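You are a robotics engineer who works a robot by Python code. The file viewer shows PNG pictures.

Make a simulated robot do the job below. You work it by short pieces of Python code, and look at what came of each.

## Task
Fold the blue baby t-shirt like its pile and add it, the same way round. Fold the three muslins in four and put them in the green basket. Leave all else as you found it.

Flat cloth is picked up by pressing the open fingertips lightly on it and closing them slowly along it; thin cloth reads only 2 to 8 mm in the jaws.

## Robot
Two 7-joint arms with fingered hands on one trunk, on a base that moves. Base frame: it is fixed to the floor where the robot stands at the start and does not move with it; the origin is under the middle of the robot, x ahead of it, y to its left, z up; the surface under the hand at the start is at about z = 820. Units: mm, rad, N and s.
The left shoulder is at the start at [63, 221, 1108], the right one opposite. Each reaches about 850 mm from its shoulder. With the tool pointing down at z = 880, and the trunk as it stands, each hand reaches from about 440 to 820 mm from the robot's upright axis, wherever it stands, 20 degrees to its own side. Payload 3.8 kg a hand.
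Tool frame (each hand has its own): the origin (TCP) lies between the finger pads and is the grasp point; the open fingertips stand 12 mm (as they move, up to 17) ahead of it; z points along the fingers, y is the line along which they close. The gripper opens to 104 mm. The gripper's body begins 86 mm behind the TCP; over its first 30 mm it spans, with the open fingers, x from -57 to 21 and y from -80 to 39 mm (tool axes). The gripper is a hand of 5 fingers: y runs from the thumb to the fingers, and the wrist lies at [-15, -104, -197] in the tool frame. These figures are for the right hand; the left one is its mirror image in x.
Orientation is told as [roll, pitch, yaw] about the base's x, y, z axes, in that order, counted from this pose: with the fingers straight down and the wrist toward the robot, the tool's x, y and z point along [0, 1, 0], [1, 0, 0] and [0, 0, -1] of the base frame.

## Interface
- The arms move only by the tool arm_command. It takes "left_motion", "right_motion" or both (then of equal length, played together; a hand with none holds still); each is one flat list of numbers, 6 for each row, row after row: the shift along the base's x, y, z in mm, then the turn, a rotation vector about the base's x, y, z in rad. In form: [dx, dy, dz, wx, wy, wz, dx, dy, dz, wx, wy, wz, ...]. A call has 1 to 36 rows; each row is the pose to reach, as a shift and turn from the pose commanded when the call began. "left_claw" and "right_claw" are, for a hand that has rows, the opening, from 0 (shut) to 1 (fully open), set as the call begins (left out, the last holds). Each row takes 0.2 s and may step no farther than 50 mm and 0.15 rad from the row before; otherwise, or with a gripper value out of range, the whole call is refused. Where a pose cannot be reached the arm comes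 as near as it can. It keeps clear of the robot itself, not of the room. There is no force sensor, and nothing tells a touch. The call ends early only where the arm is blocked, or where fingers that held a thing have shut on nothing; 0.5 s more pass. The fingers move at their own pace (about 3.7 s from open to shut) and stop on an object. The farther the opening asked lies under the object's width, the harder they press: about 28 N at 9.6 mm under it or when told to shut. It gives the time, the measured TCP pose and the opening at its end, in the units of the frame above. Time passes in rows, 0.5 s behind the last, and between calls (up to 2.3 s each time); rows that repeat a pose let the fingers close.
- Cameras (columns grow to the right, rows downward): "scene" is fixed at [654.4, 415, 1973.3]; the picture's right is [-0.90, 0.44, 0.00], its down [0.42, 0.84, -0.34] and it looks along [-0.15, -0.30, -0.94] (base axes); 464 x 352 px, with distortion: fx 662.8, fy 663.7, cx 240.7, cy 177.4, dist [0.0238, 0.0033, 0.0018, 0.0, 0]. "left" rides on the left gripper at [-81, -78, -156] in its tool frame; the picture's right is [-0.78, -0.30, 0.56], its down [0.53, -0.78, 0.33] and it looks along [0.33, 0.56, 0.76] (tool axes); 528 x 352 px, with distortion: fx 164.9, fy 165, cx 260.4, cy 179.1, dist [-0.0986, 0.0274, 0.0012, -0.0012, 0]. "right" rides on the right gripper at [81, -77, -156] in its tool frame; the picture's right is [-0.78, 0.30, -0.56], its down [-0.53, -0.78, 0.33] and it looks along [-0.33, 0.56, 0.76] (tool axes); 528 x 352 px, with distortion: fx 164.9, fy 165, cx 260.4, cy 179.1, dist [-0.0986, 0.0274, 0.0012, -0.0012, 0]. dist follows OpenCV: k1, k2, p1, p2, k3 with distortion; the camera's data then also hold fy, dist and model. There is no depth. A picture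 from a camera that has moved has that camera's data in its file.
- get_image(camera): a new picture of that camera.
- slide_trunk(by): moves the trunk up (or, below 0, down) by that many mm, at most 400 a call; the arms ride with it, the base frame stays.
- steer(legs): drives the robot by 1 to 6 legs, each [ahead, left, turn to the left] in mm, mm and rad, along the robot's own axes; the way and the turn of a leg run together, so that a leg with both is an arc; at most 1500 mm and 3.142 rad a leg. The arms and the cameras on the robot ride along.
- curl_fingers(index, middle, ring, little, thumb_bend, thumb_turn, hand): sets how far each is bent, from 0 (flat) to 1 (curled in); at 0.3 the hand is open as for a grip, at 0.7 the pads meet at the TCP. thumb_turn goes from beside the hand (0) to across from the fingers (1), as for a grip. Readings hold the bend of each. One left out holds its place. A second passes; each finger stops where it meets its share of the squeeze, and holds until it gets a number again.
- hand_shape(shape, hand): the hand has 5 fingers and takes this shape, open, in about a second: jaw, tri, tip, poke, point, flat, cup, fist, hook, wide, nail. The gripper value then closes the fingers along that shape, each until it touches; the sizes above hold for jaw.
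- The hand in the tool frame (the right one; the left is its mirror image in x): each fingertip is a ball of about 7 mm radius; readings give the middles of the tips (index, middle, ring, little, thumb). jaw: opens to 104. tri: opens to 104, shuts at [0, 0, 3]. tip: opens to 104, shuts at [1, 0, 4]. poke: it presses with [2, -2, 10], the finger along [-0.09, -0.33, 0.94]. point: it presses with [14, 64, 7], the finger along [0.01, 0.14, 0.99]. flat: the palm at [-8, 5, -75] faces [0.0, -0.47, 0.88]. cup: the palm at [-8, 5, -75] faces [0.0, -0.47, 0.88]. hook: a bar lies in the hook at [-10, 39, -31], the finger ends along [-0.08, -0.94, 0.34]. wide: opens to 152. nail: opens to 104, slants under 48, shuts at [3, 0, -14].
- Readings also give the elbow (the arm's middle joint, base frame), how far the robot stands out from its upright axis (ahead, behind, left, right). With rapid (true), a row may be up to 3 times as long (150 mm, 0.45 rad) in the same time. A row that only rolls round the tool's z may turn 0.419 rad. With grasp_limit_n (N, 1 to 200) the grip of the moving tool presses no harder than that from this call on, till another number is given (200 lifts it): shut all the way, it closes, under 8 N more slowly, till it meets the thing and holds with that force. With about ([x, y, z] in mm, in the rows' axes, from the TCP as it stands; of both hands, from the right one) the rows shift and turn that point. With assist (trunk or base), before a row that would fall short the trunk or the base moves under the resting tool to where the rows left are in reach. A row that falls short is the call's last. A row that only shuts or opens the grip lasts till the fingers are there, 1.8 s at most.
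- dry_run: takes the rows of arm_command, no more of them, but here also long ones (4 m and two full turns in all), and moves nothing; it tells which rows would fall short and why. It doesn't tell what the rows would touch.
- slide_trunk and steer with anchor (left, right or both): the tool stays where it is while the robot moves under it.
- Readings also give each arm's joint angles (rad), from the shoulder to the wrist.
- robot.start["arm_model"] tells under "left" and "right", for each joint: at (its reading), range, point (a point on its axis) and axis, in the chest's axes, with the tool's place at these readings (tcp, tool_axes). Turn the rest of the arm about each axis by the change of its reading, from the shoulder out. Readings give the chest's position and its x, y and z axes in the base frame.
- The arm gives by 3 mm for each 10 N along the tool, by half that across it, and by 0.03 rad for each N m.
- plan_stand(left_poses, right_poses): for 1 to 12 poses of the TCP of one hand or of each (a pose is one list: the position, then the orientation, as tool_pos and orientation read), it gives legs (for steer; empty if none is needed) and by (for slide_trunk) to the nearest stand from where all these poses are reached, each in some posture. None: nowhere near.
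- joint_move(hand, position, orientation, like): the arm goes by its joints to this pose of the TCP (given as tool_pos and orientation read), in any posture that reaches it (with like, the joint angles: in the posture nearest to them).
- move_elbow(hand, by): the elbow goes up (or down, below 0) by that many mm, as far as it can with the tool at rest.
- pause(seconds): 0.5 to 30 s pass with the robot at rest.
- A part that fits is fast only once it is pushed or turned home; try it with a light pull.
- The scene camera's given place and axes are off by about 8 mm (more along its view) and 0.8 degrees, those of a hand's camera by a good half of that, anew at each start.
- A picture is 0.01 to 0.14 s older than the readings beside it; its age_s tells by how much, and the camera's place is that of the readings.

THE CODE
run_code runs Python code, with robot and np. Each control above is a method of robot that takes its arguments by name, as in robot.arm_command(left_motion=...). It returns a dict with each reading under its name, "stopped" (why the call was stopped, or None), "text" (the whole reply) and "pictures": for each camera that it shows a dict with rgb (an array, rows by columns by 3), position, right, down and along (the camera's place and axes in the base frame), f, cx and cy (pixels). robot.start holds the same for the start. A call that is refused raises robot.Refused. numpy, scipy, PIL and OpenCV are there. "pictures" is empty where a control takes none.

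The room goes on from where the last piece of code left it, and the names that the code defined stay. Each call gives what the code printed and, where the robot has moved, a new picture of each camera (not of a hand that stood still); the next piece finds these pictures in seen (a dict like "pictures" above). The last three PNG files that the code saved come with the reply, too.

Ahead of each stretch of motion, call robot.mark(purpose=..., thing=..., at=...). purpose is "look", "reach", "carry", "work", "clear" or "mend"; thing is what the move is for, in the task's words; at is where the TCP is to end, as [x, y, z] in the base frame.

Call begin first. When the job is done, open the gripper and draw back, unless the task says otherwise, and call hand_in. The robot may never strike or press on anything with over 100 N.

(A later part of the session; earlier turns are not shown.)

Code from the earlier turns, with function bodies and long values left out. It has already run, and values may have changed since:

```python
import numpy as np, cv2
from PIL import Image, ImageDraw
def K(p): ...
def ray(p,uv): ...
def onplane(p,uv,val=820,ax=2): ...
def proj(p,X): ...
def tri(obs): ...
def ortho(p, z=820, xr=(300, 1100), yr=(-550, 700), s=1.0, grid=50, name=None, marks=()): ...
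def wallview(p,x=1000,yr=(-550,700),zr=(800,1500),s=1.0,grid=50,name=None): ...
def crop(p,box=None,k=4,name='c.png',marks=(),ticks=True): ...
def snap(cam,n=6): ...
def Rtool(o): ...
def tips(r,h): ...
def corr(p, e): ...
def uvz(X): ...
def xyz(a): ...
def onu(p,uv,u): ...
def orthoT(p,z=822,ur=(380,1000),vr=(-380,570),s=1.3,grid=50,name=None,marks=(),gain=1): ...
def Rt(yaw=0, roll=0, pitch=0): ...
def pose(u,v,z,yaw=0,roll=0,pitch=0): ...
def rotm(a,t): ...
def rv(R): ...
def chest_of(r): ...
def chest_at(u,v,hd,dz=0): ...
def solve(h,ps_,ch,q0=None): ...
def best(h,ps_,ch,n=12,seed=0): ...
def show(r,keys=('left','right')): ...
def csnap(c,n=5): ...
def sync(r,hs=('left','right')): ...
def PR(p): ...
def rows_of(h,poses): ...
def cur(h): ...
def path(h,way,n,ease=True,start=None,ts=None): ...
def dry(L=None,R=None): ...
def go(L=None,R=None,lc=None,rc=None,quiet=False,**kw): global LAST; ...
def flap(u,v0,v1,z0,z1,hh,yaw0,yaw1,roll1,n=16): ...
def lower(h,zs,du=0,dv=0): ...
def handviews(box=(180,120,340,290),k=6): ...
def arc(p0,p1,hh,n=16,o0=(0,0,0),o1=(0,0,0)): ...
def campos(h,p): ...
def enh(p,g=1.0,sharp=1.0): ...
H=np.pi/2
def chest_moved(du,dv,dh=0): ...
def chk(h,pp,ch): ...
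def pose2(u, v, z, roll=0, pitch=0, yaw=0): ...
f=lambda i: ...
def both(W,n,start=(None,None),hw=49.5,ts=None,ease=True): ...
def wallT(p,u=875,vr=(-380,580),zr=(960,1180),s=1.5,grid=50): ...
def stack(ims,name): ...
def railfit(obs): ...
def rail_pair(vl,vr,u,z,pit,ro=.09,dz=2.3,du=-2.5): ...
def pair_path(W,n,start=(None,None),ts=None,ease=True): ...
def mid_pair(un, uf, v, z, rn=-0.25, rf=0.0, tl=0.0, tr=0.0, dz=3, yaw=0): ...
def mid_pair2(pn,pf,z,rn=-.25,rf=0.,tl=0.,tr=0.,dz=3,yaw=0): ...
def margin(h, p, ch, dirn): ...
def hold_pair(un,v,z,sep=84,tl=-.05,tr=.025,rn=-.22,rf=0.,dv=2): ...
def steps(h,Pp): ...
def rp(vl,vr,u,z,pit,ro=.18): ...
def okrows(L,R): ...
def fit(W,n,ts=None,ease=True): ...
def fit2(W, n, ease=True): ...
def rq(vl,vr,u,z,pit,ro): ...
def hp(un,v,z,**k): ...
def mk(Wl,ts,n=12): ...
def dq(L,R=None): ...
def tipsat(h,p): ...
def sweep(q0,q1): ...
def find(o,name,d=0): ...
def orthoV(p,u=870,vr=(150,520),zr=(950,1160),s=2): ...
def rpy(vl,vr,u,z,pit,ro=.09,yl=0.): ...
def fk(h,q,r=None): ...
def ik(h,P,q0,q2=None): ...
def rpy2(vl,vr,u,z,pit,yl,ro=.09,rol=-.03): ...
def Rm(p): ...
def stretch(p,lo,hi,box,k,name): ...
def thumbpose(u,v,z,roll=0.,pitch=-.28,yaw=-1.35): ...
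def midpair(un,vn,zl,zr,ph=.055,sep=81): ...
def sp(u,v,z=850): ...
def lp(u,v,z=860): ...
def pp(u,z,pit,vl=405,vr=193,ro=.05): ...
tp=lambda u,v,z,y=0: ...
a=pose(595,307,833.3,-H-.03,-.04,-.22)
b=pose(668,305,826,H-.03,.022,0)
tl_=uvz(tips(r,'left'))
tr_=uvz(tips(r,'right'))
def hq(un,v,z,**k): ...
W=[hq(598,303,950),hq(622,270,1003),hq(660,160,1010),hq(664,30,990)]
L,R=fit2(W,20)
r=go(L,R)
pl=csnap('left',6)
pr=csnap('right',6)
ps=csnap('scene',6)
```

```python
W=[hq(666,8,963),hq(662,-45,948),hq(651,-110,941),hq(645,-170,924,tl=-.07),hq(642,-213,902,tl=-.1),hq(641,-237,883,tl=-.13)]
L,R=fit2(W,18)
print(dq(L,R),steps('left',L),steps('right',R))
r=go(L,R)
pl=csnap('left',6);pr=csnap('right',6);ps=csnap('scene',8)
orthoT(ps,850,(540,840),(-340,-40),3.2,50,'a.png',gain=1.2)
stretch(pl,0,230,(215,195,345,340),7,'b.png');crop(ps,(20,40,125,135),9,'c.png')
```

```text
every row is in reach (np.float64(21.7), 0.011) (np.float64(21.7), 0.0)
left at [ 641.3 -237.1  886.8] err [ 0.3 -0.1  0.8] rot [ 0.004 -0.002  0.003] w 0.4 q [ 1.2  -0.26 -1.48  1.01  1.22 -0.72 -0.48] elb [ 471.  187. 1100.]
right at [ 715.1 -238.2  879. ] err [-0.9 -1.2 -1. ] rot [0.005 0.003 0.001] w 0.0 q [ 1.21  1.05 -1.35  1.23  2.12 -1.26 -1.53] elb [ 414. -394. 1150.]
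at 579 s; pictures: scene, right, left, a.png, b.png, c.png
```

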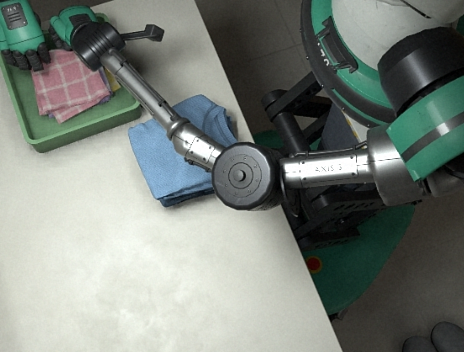

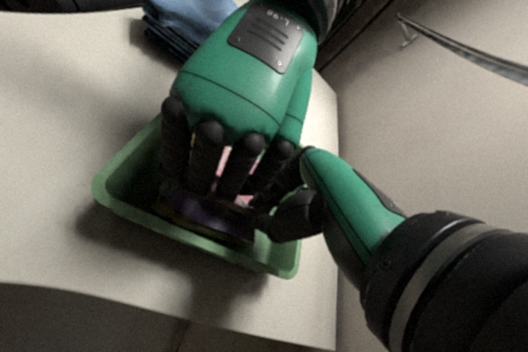

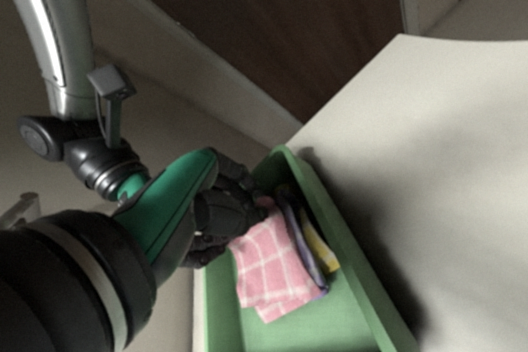

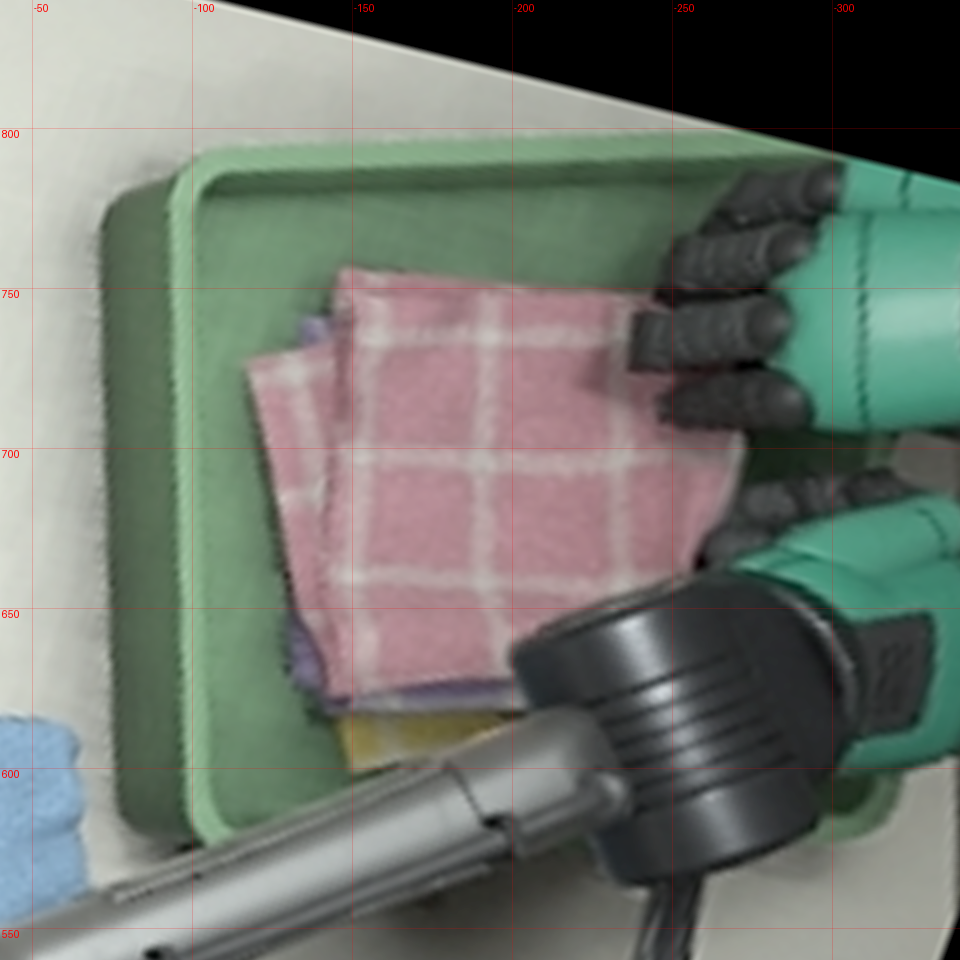

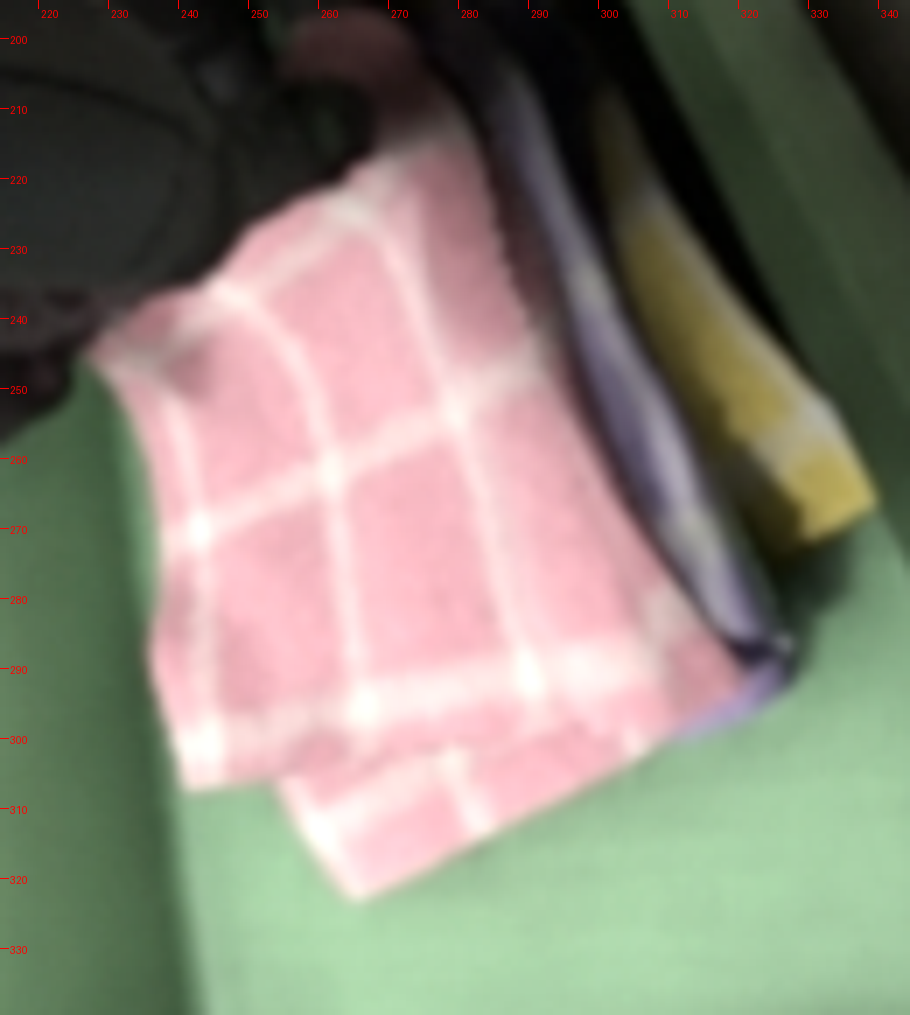

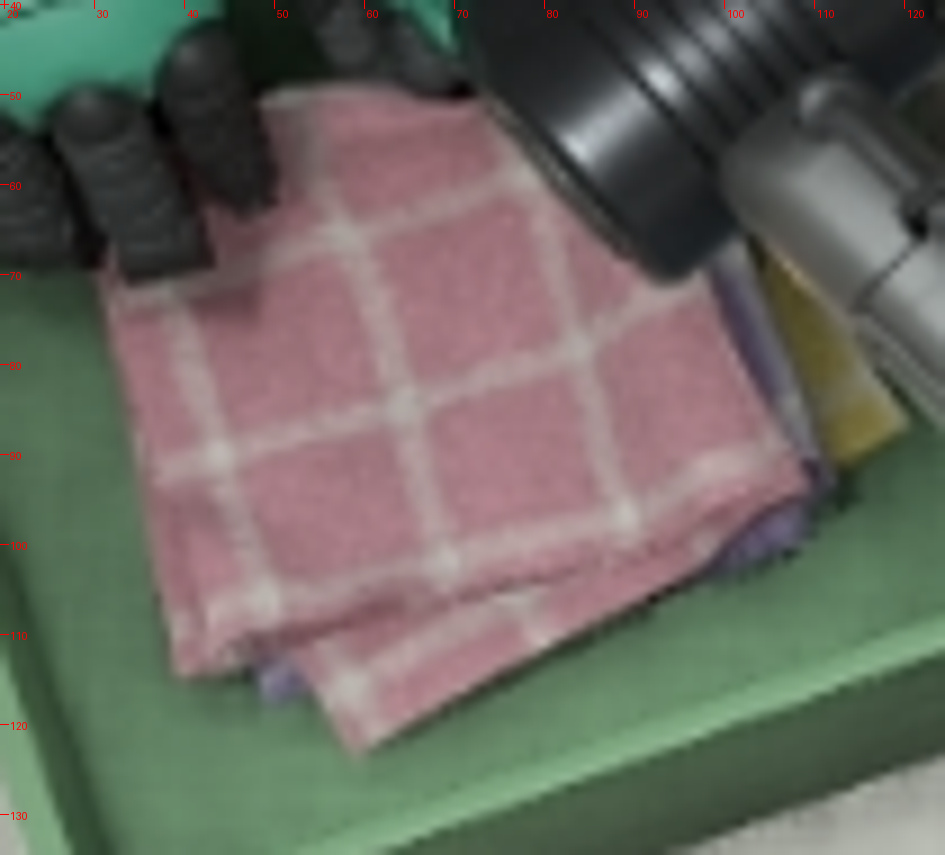

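```python
pl=csnap('left',10);ps=csnap('scene',12)
for nm,a,b in (('far corner',(38.7,114),(241,307)),('protruding',(59.2,123),(265.5,323)),('fold end',(109,93.5),(320,292)),('#7x#7 top',(48.3,106.5),(243.5,301)),('mid',(64,84.6),(261.5,261.5))):
    X,res=tri([(ps,a),(pl,b)]);print(nm,uvz(X).round(0),np.round(res,1))
```

```text
far corner [ 758. -153.  843.] [0.2 0.2]
protruding [ 729. -129.  829.] [0.1 0.1]
fold end [ 623. -145.  849.] [0.5 0.5]
#7x#7 top [ 736. -157.  852.] [1.1 1.1]
mid [ 697. -196.  843.] [0.9 0.9]
at 579 s; pictures: none, as the robot has not moved
```

```python
W=[hq(641,-239,881,tl=-.14),hq(641,-246,885,tl=-.17,tr=-.04),hq(641,-252,897,tl=-.17,tr=-.04),hq(641,-251,918,tl=-.15,tr=-.02),hq(638,-232,955,tl=-.1)]
L,R=fit(W,14,ts=[.25,.45,.62,.78,1],ease=False)
print(dq(L,R))
robot.mark(purpose='clear',thing='pink muslin',at=list(map(float,L[-1][:3])))
r=go(L,R,lc=.2,rc=.2)
pl=csnap('left',6);pr=csnap('right',6);ps=csnap('scene',8)
orthoT(ps,850,(540,840),(-340,-40),3.2,50,'a.png',gain=1.2)
orthoT(pl,850,(540,840),(-340,-40),3.2,50,'b.png',gain=1.3)
orthoT(pr,848,(540,840),(-340,-40),3.2,50,'c.png',gain=1.5)
```

```text
every row is in reach
left at [ 637.8 -231.8  958.3] err [-0.2  0.2  0.3] rot [-0.003  0.     0.002] w 18.9 q [ 1.42 -0.22 -1.53  1.14  1.35 -0.78 -0.34] elb [ 494.  200. 1153.]
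right at [ 711.9 -232.4  951.7] err [-1.1 -0.4 -0.3] rot [0.001 0.002 0.001] w 21.6 q [ 1.3   1.12 -1.29  1.35  2.09 -1.35 -1.39] elb [ 405. -405. 1171.]
at 583 s; pictures: scene, right, left, a.png, b.png, c.png
```

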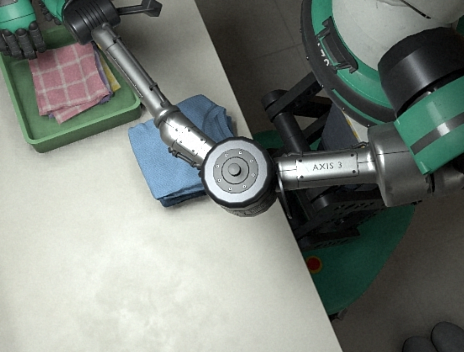

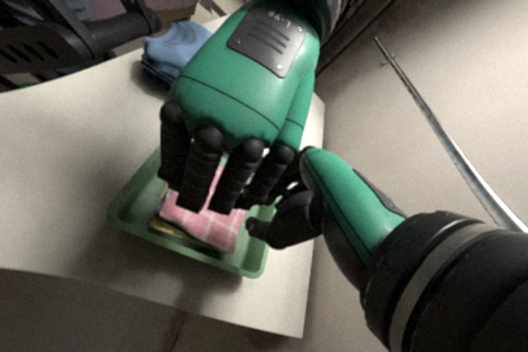

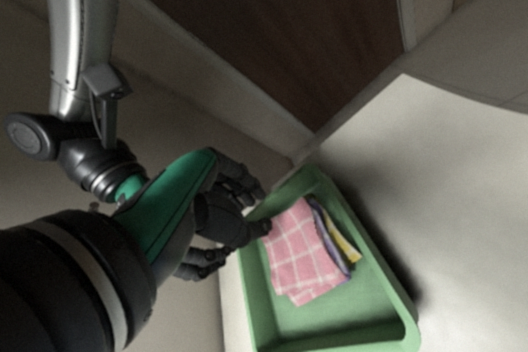

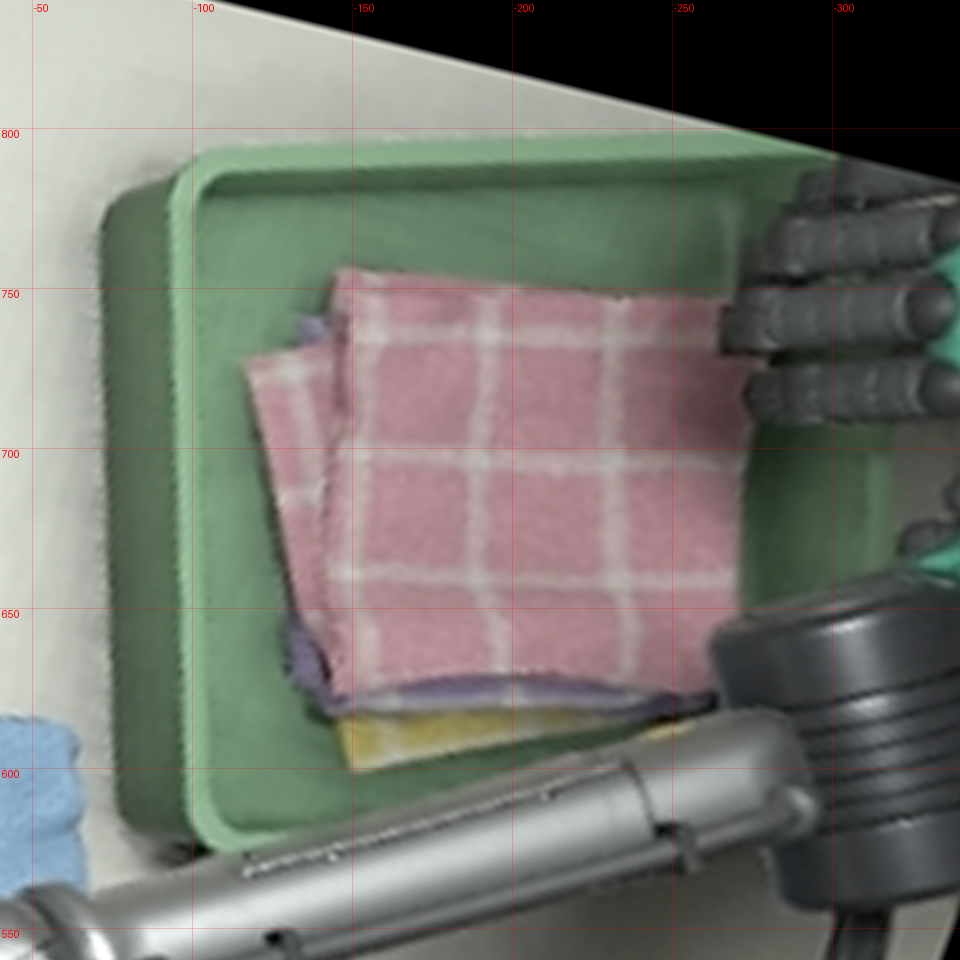

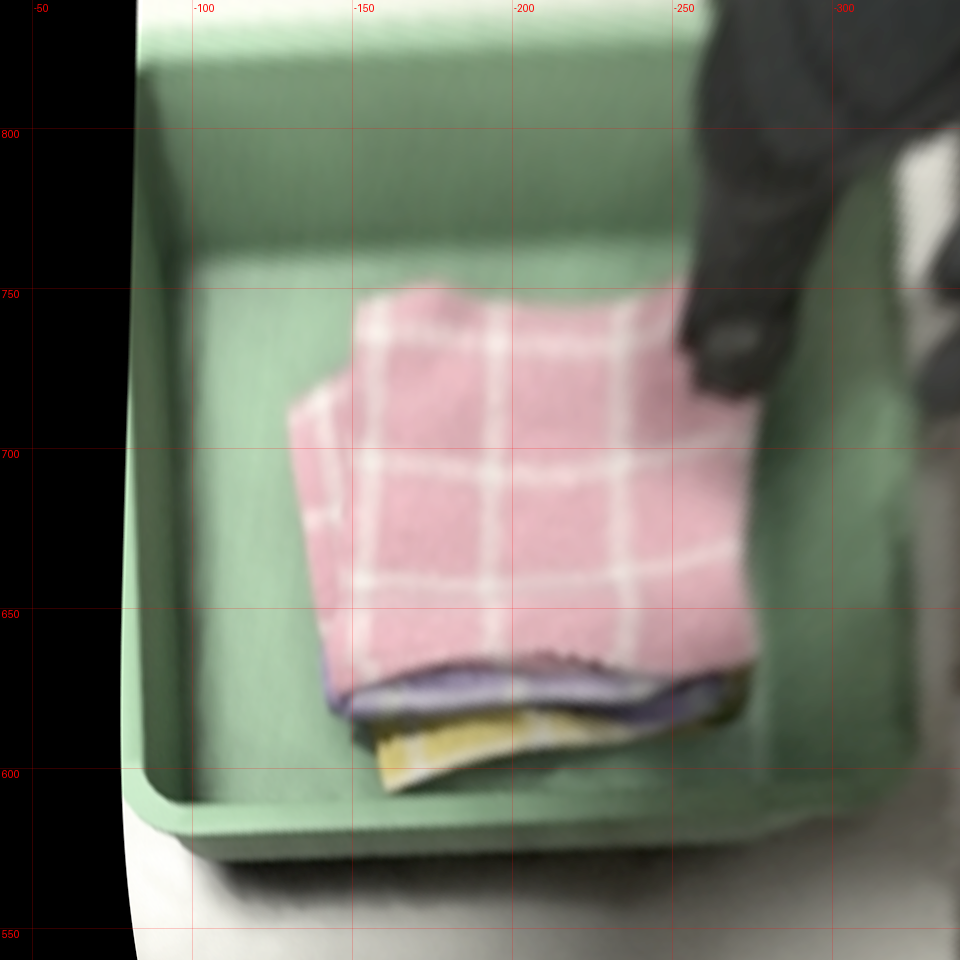

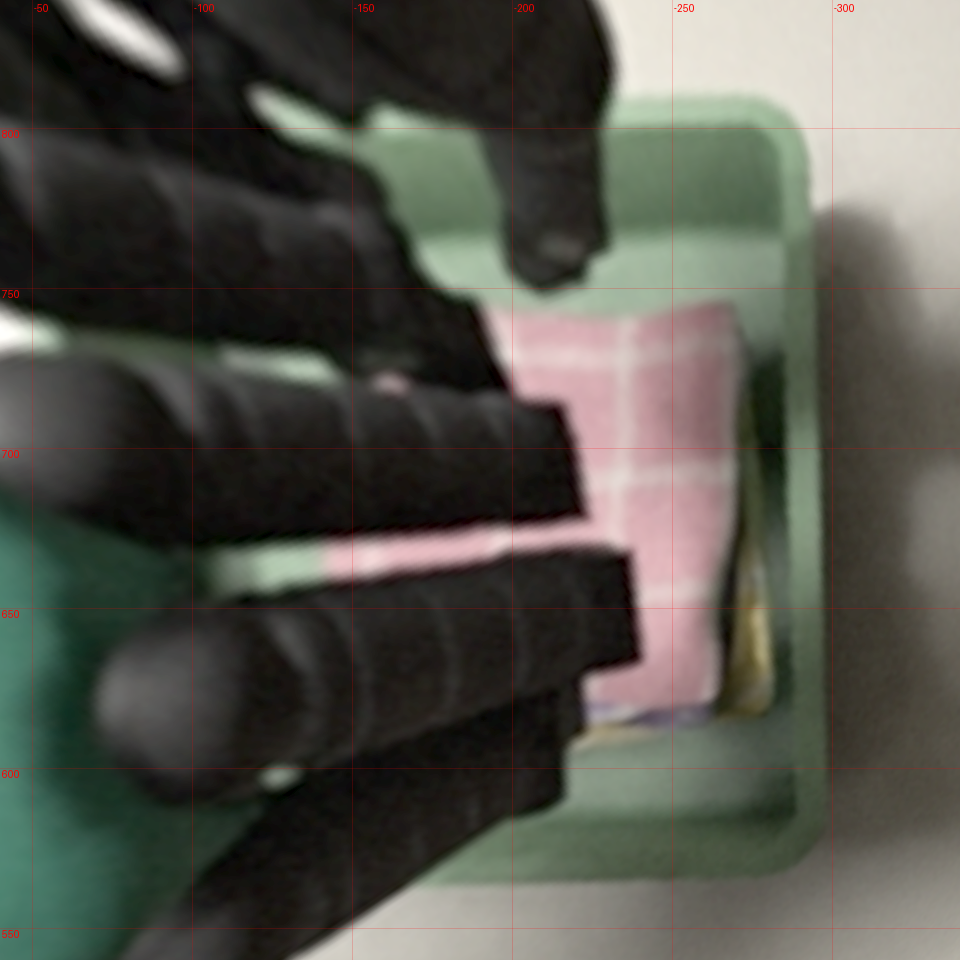

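```python
import inspect
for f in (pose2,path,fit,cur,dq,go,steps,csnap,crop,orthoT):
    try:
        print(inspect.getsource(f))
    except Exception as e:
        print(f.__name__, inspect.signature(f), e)
print(cur('left'),cur('right'))
```

```text
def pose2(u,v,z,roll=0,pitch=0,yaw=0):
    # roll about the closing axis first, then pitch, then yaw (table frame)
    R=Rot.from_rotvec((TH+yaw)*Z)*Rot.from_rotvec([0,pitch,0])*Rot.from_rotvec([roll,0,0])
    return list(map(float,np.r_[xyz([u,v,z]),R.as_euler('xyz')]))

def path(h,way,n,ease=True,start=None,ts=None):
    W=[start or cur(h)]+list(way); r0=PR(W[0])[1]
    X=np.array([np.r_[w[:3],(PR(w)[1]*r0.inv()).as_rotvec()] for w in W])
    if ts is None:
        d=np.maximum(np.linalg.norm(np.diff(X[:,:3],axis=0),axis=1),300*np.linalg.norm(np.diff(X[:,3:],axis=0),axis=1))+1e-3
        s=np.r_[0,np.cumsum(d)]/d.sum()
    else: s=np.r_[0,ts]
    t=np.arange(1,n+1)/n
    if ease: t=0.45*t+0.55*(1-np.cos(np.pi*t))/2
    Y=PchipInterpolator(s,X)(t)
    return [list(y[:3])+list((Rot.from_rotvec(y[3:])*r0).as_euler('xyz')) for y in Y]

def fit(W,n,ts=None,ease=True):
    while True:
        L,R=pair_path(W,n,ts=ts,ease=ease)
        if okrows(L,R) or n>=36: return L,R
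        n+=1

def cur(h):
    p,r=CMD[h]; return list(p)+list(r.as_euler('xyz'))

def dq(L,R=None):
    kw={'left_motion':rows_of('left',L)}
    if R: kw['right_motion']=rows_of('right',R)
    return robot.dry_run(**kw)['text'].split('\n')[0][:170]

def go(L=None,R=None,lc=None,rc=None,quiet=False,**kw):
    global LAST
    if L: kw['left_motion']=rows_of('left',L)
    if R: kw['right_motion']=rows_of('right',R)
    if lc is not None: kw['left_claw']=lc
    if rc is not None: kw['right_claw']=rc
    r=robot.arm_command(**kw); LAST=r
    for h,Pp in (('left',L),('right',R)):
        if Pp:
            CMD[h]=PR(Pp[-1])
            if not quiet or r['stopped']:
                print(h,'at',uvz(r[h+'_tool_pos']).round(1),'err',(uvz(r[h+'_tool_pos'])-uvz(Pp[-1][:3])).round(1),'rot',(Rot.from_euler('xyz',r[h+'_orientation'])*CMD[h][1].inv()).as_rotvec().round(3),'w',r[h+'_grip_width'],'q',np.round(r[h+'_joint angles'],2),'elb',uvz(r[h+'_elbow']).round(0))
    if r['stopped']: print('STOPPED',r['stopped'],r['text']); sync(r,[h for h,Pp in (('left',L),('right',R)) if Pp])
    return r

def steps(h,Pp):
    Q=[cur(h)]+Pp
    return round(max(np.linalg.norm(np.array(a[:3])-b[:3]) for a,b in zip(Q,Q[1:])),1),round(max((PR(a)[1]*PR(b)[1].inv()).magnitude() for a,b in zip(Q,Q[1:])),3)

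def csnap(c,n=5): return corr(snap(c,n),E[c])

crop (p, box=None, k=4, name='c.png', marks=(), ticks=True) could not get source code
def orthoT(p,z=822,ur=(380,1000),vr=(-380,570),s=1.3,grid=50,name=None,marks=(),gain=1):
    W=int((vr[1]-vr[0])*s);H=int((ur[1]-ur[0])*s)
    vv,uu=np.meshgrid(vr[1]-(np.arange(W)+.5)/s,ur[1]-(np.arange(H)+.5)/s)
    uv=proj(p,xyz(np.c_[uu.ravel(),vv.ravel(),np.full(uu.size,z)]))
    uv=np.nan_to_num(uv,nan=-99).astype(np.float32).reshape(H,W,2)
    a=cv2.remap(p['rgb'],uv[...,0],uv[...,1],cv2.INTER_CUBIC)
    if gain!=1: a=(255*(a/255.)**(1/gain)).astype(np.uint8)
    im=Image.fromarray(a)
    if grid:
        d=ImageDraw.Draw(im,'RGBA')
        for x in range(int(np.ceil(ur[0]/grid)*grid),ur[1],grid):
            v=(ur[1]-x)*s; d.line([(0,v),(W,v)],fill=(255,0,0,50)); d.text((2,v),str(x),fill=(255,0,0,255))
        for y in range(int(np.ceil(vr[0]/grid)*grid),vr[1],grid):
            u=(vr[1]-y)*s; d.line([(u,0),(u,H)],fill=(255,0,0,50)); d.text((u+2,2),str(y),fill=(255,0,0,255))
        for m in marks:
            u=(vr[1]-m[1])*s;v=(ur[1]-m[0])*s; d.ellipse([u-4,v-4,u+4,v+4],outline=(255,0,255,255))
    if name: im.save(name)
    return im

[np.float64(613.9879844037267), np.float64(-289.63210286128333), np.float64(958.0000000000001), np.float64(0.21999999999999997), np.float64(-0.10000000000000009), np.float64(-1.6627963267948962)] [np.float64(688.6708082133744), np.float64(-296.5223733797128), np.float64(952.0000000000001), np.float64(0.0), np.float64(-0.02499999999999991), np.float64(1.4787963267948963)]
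at 583 s; pictures: none, as the robot has not moved
```

```python
s=csnap('scene',5)
Image.fromarray(s['rgb']).resize((1392,1056),Image.BICUBIC).save('s.png')
l=csnap('left',5); r_=csnap('right',5)
Image.fromarray(np.vstack([l['rgb'],r_['rgb']])).resize((1056,1408),Image.BICUBIC).save('h.png')
WL=[pose2(630,-130,1010,0.1,-.12,-H+.25),pose2(560,230,1020,0,-.15,-.6)]
WR=[pose2(690,-275,1000,0,-.05,H-.1),pose2(590,-330,1020,0,-.15,.6)]
L=path('left',WL,18); R=path('right',WR,18)
print(steps('left',L),steps('right',R))
print(robot.dry_run(left_motion=rows_of('left',L),right_motion=rows_of('right',R))['text'])
for a,b in zip(L,R): print(uvz(a[:3]).round(0),uvz(b[:3]).round(0))
```

```text
(np.float64(34.3), 0.07) (np.float64(17.1), 0.082)
left hand would fall short: row 18 (row 18: joint 4 at its end (1 is at the shoulder); short by 14.0 mm and 0.017 rad; the last pose is in reach with the trunk moved by 50.0 mm; with assist the robot looks for a place from which the rows are in reach)
left fingertips at the last pose, as now bent (base frame): [[589.0, 161.0, 1019.0], [599.0, 175.0, 1019.0], [609.0, 188.0, 1023.0], [620.0, 199.0, 1035.0], [565.0, 189.0, 1014.0]]
right fingertips at the last pose, as now bent (base frame): [[569.0, -369.0, 1018.0], [578.0, -384.0, 1018.0], [586.0, -399.0, 1022.0], [593.0, -411.0, 1034.0], [541.0, -392.0, 1014.0]]
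[ 637. -220.  966.] [ 710. -239.  960.]
[ 636. -204.  977.] [ 706. -248.  971.]
[ 635. -185.  989.] [ 701. -259.  984.]
[ 633. -162. 1001.] [ 695. -269.  995.]
[ 631. -137. 1009.] [ 688. -277. 1001.]
[ 628. -108. 1011.] [ 680. -284. 1004.]
[ 624.  -77. 1013.] [ 672. -291. 1007.]
[ 620.  -45. 1015.] [ 663. -298. 1010.]
[ 614.  -11. 1016.] [ 654. -304. 1012.]
[ 608.   23. 1017.] [ 645. -310. 1015.]
[ 602.   56. 1018.] [ 636. -315. 1016.]
[ 595.   89. 1019.] [ 627. -320. 1018.]
[ 588.  120. 1019.] [ 619. -323. 1019.]
[ 581.  148. 1020.] [ 612. -326. 1019.]
[ 575.  174. 1020.] [ 605. -328. 1020.]
[ 569.  197. 1020.] [ 599. -329. 1020.]
[ 564.  215. 1020.] [ 594. -330. 1020.]
[ 560.  230. 1020.] [ 590. -330. 1020.]
at 583 s; pictures: scene, s.png, h.png
```

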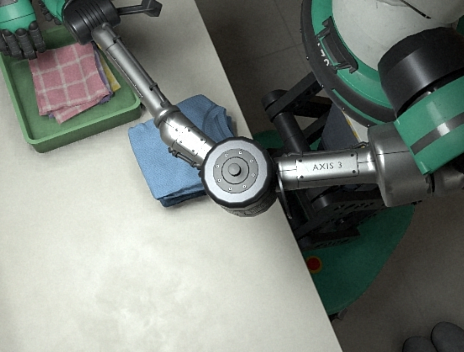

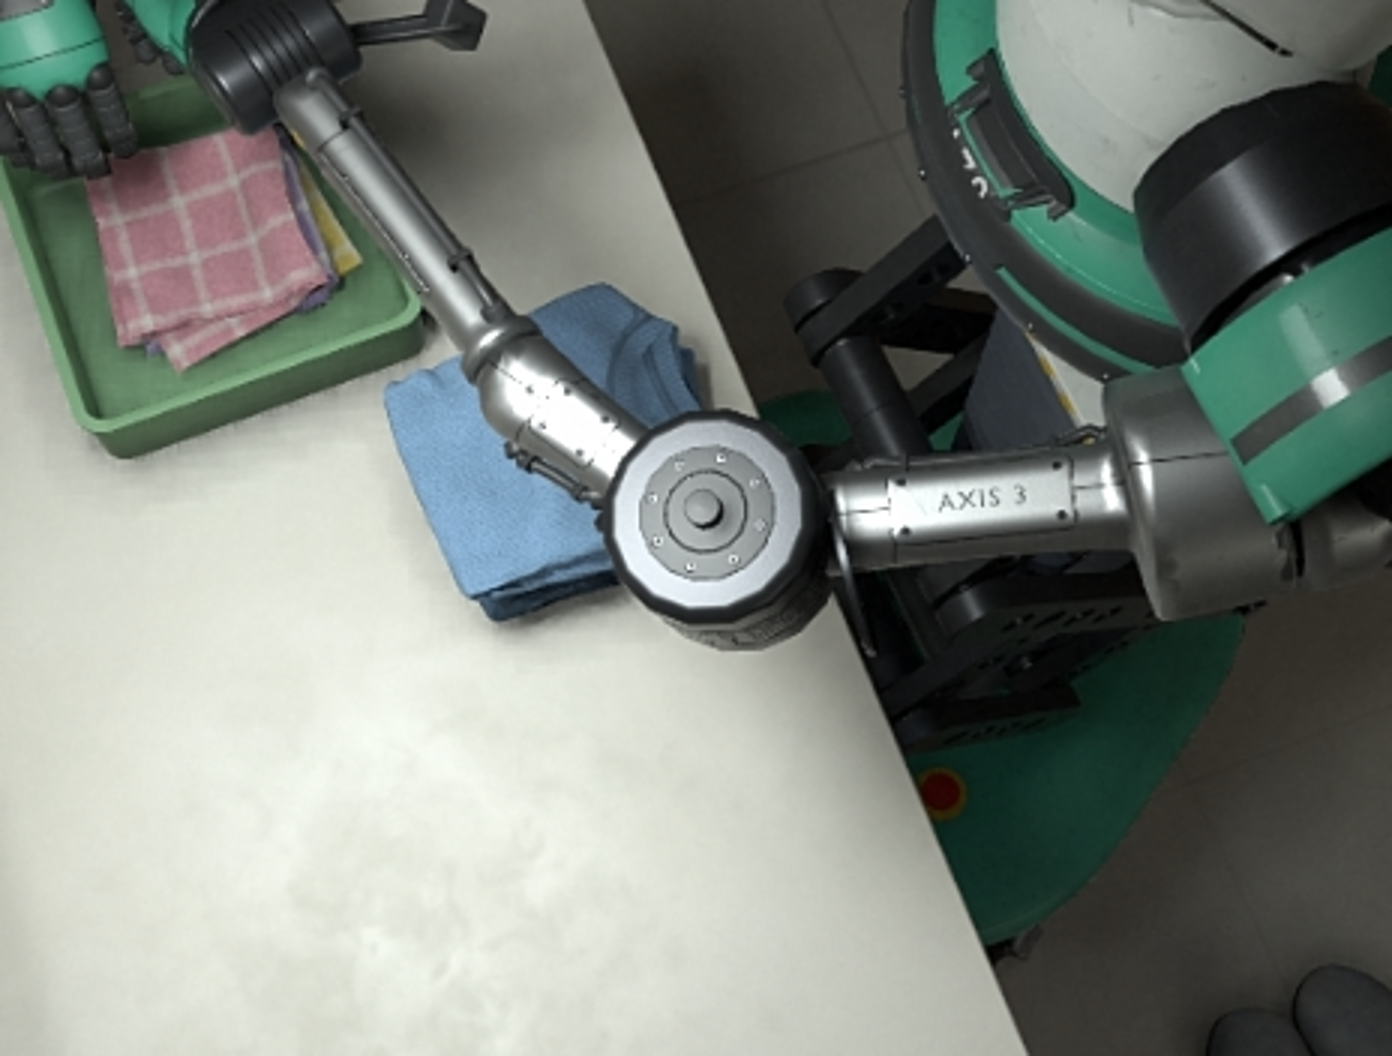

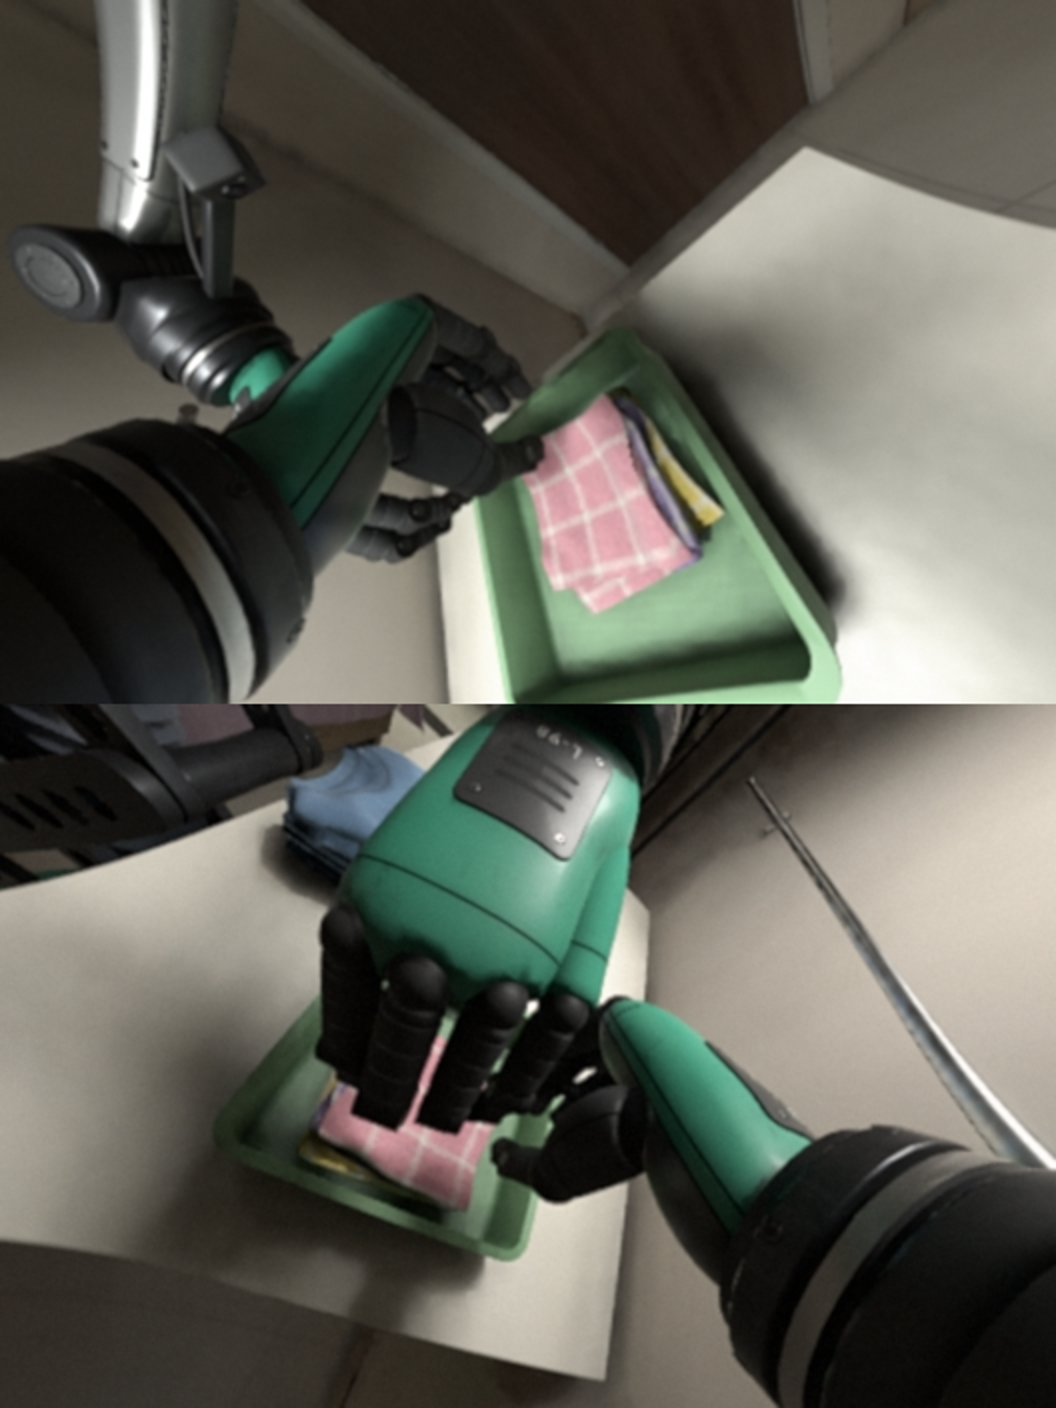

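```python
s=csnap('scene',9); l=csnap('left',9)
a=orthoT(s,z=838,ur=(570,800),vr=(-310,-80),s=4,grid=20,gain=1.2)
b=orthoT(l,z=838,ur=(570,800),vr=(-310,-80),s=4,grid=20,gain=1.0)
Image.fromarray(np.hstack([np.array(a),np.array(b)])).save('o.png')
```

```text
at 583 s; pictures: o.png
```

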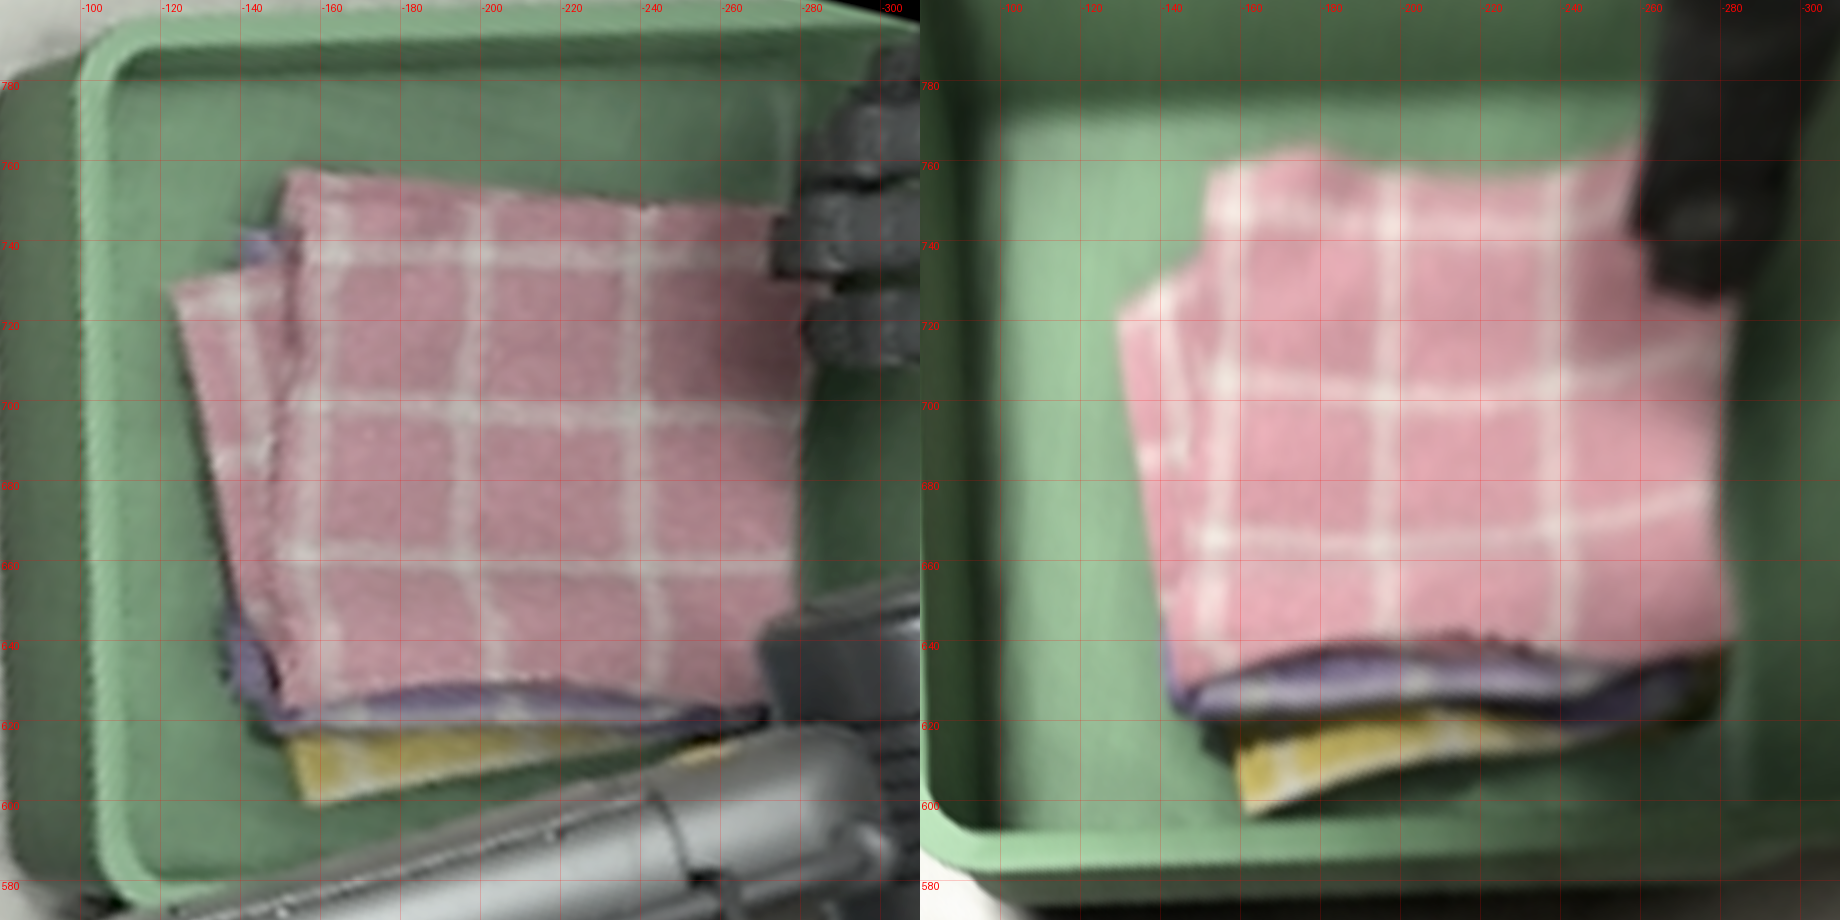

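```python
WL=[pose2(632,-130,1010,0.1,-.12,-H+.25),pose2(610,220,1030,0,-.15,-.6)]
WR=[pose2(700,-285,1000,0,-.05,H-.1),pose2(600,-370,1030,0,-.15,.7)]
L=path('left',WL,16); R=path('right',WR,16)
print(steps('left',L),steps('right',R))
t=robot.dry_run(left_motion=rows_of('left',L),right_motion=rows_of('right',R))['text']; print(t[:400])
if 'fall short' not in t.split('\n')[0] or 'no row' in t.lower():
    robot.mark(purpose='clear',thing='pink muslin',at=[float(x) for x in L[-1][:3]])
    r=go(L,R,lc=1.0,rc=1.0)
```

```text
(np.float64(37.4), 0.078) (np.float64(18.0), 0.084)
every row is in reach
left fingertips at the last pose, as now bent (base frame): [[638.0, 147.0, 1029.0], [648.0, 160.0, 1029.0], [658.0, 173.0, 1033.0], [669.0, 185.0, 1045.0], [614.0, 174.0, 1024.0]]
right fingertips at the last pose, as now bent (base frame): [[574.0, -409.0, 1028.0], [585.0, -422.0, 1028.0], [594.0, -437.0, 1032.0], [602.0, -448.0, 1044.0], [548.0, -434.0, 1024.0]]
left at [ 610.6  219.9 1030.1] err [ 0.6 -0.1  0.1] rot [-0.001 -0.002  0.001] w 103.0 q [ 1.42  1.33 -1.35  2.36  1.19 -0.87  0.48] elb [ 297.  560. 1199.]
right at [ 599.7 -369.8 1029.1] err [-0.3  0.2 -0.9] rot [ 0.001 -0.002 -0.002] w 97.8 q [ 1.28  1.97 -1.33  1.93  2.29 -0.86 -0.94] elb [ 181. -448. 1252.]
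at 587 s; pictures: scene, right, left
```

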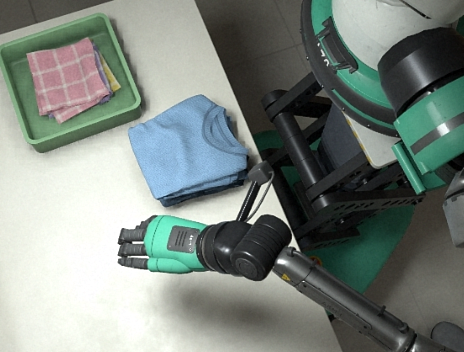

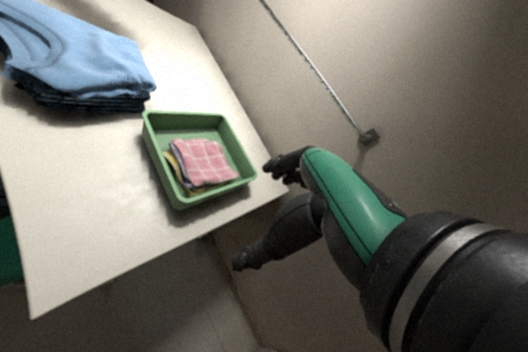

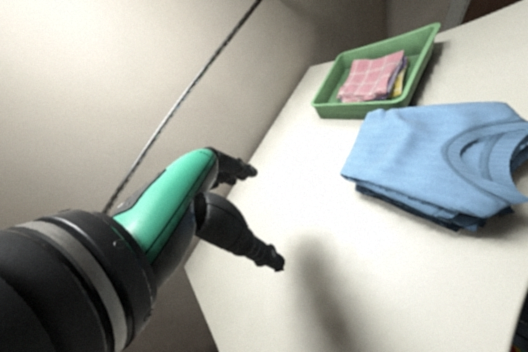

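```python
s=csnap('scene',7)
p0=robot.start['pictures']['scene']
a=Image.fromarray(p0['rgb']).resize((928,704),Image.BICUBIC); b=Image.fromarray(s['rgb']).resize((928,704),Image.BICUBIC)
Image.fromarray(np.hstack([np.array(a),np.array(b)])).save('cmp.png')
a=Image.fromarray(p0['rgb'][0:230,0:270]).resize((945,805),Image.BICUBIC); b=Image.fromarray(s['rgb'][0:230,0:270]).resize((945,805),Image.BICUBIC)
Image.fromarray(np.hstack([np.array(a),np.array(b)])).save('cmp2.png')
l=csnap('left',7); r_=csnap('right',7)
a=Image.fromarray(l['rgb'][10:250,290:528]).resize((952,960),Image.BICUBIC); b=Image.fromarray(r_['rgb'][0:240,30:268]).resize((952,960),Image.BICUBIC)
Image.fromarray(np.hstack([np.array(a),np.array(b)])).save('h.png')
```

```text
at 601 s; pictures: cmp.png, cmp2.png, h.png
```

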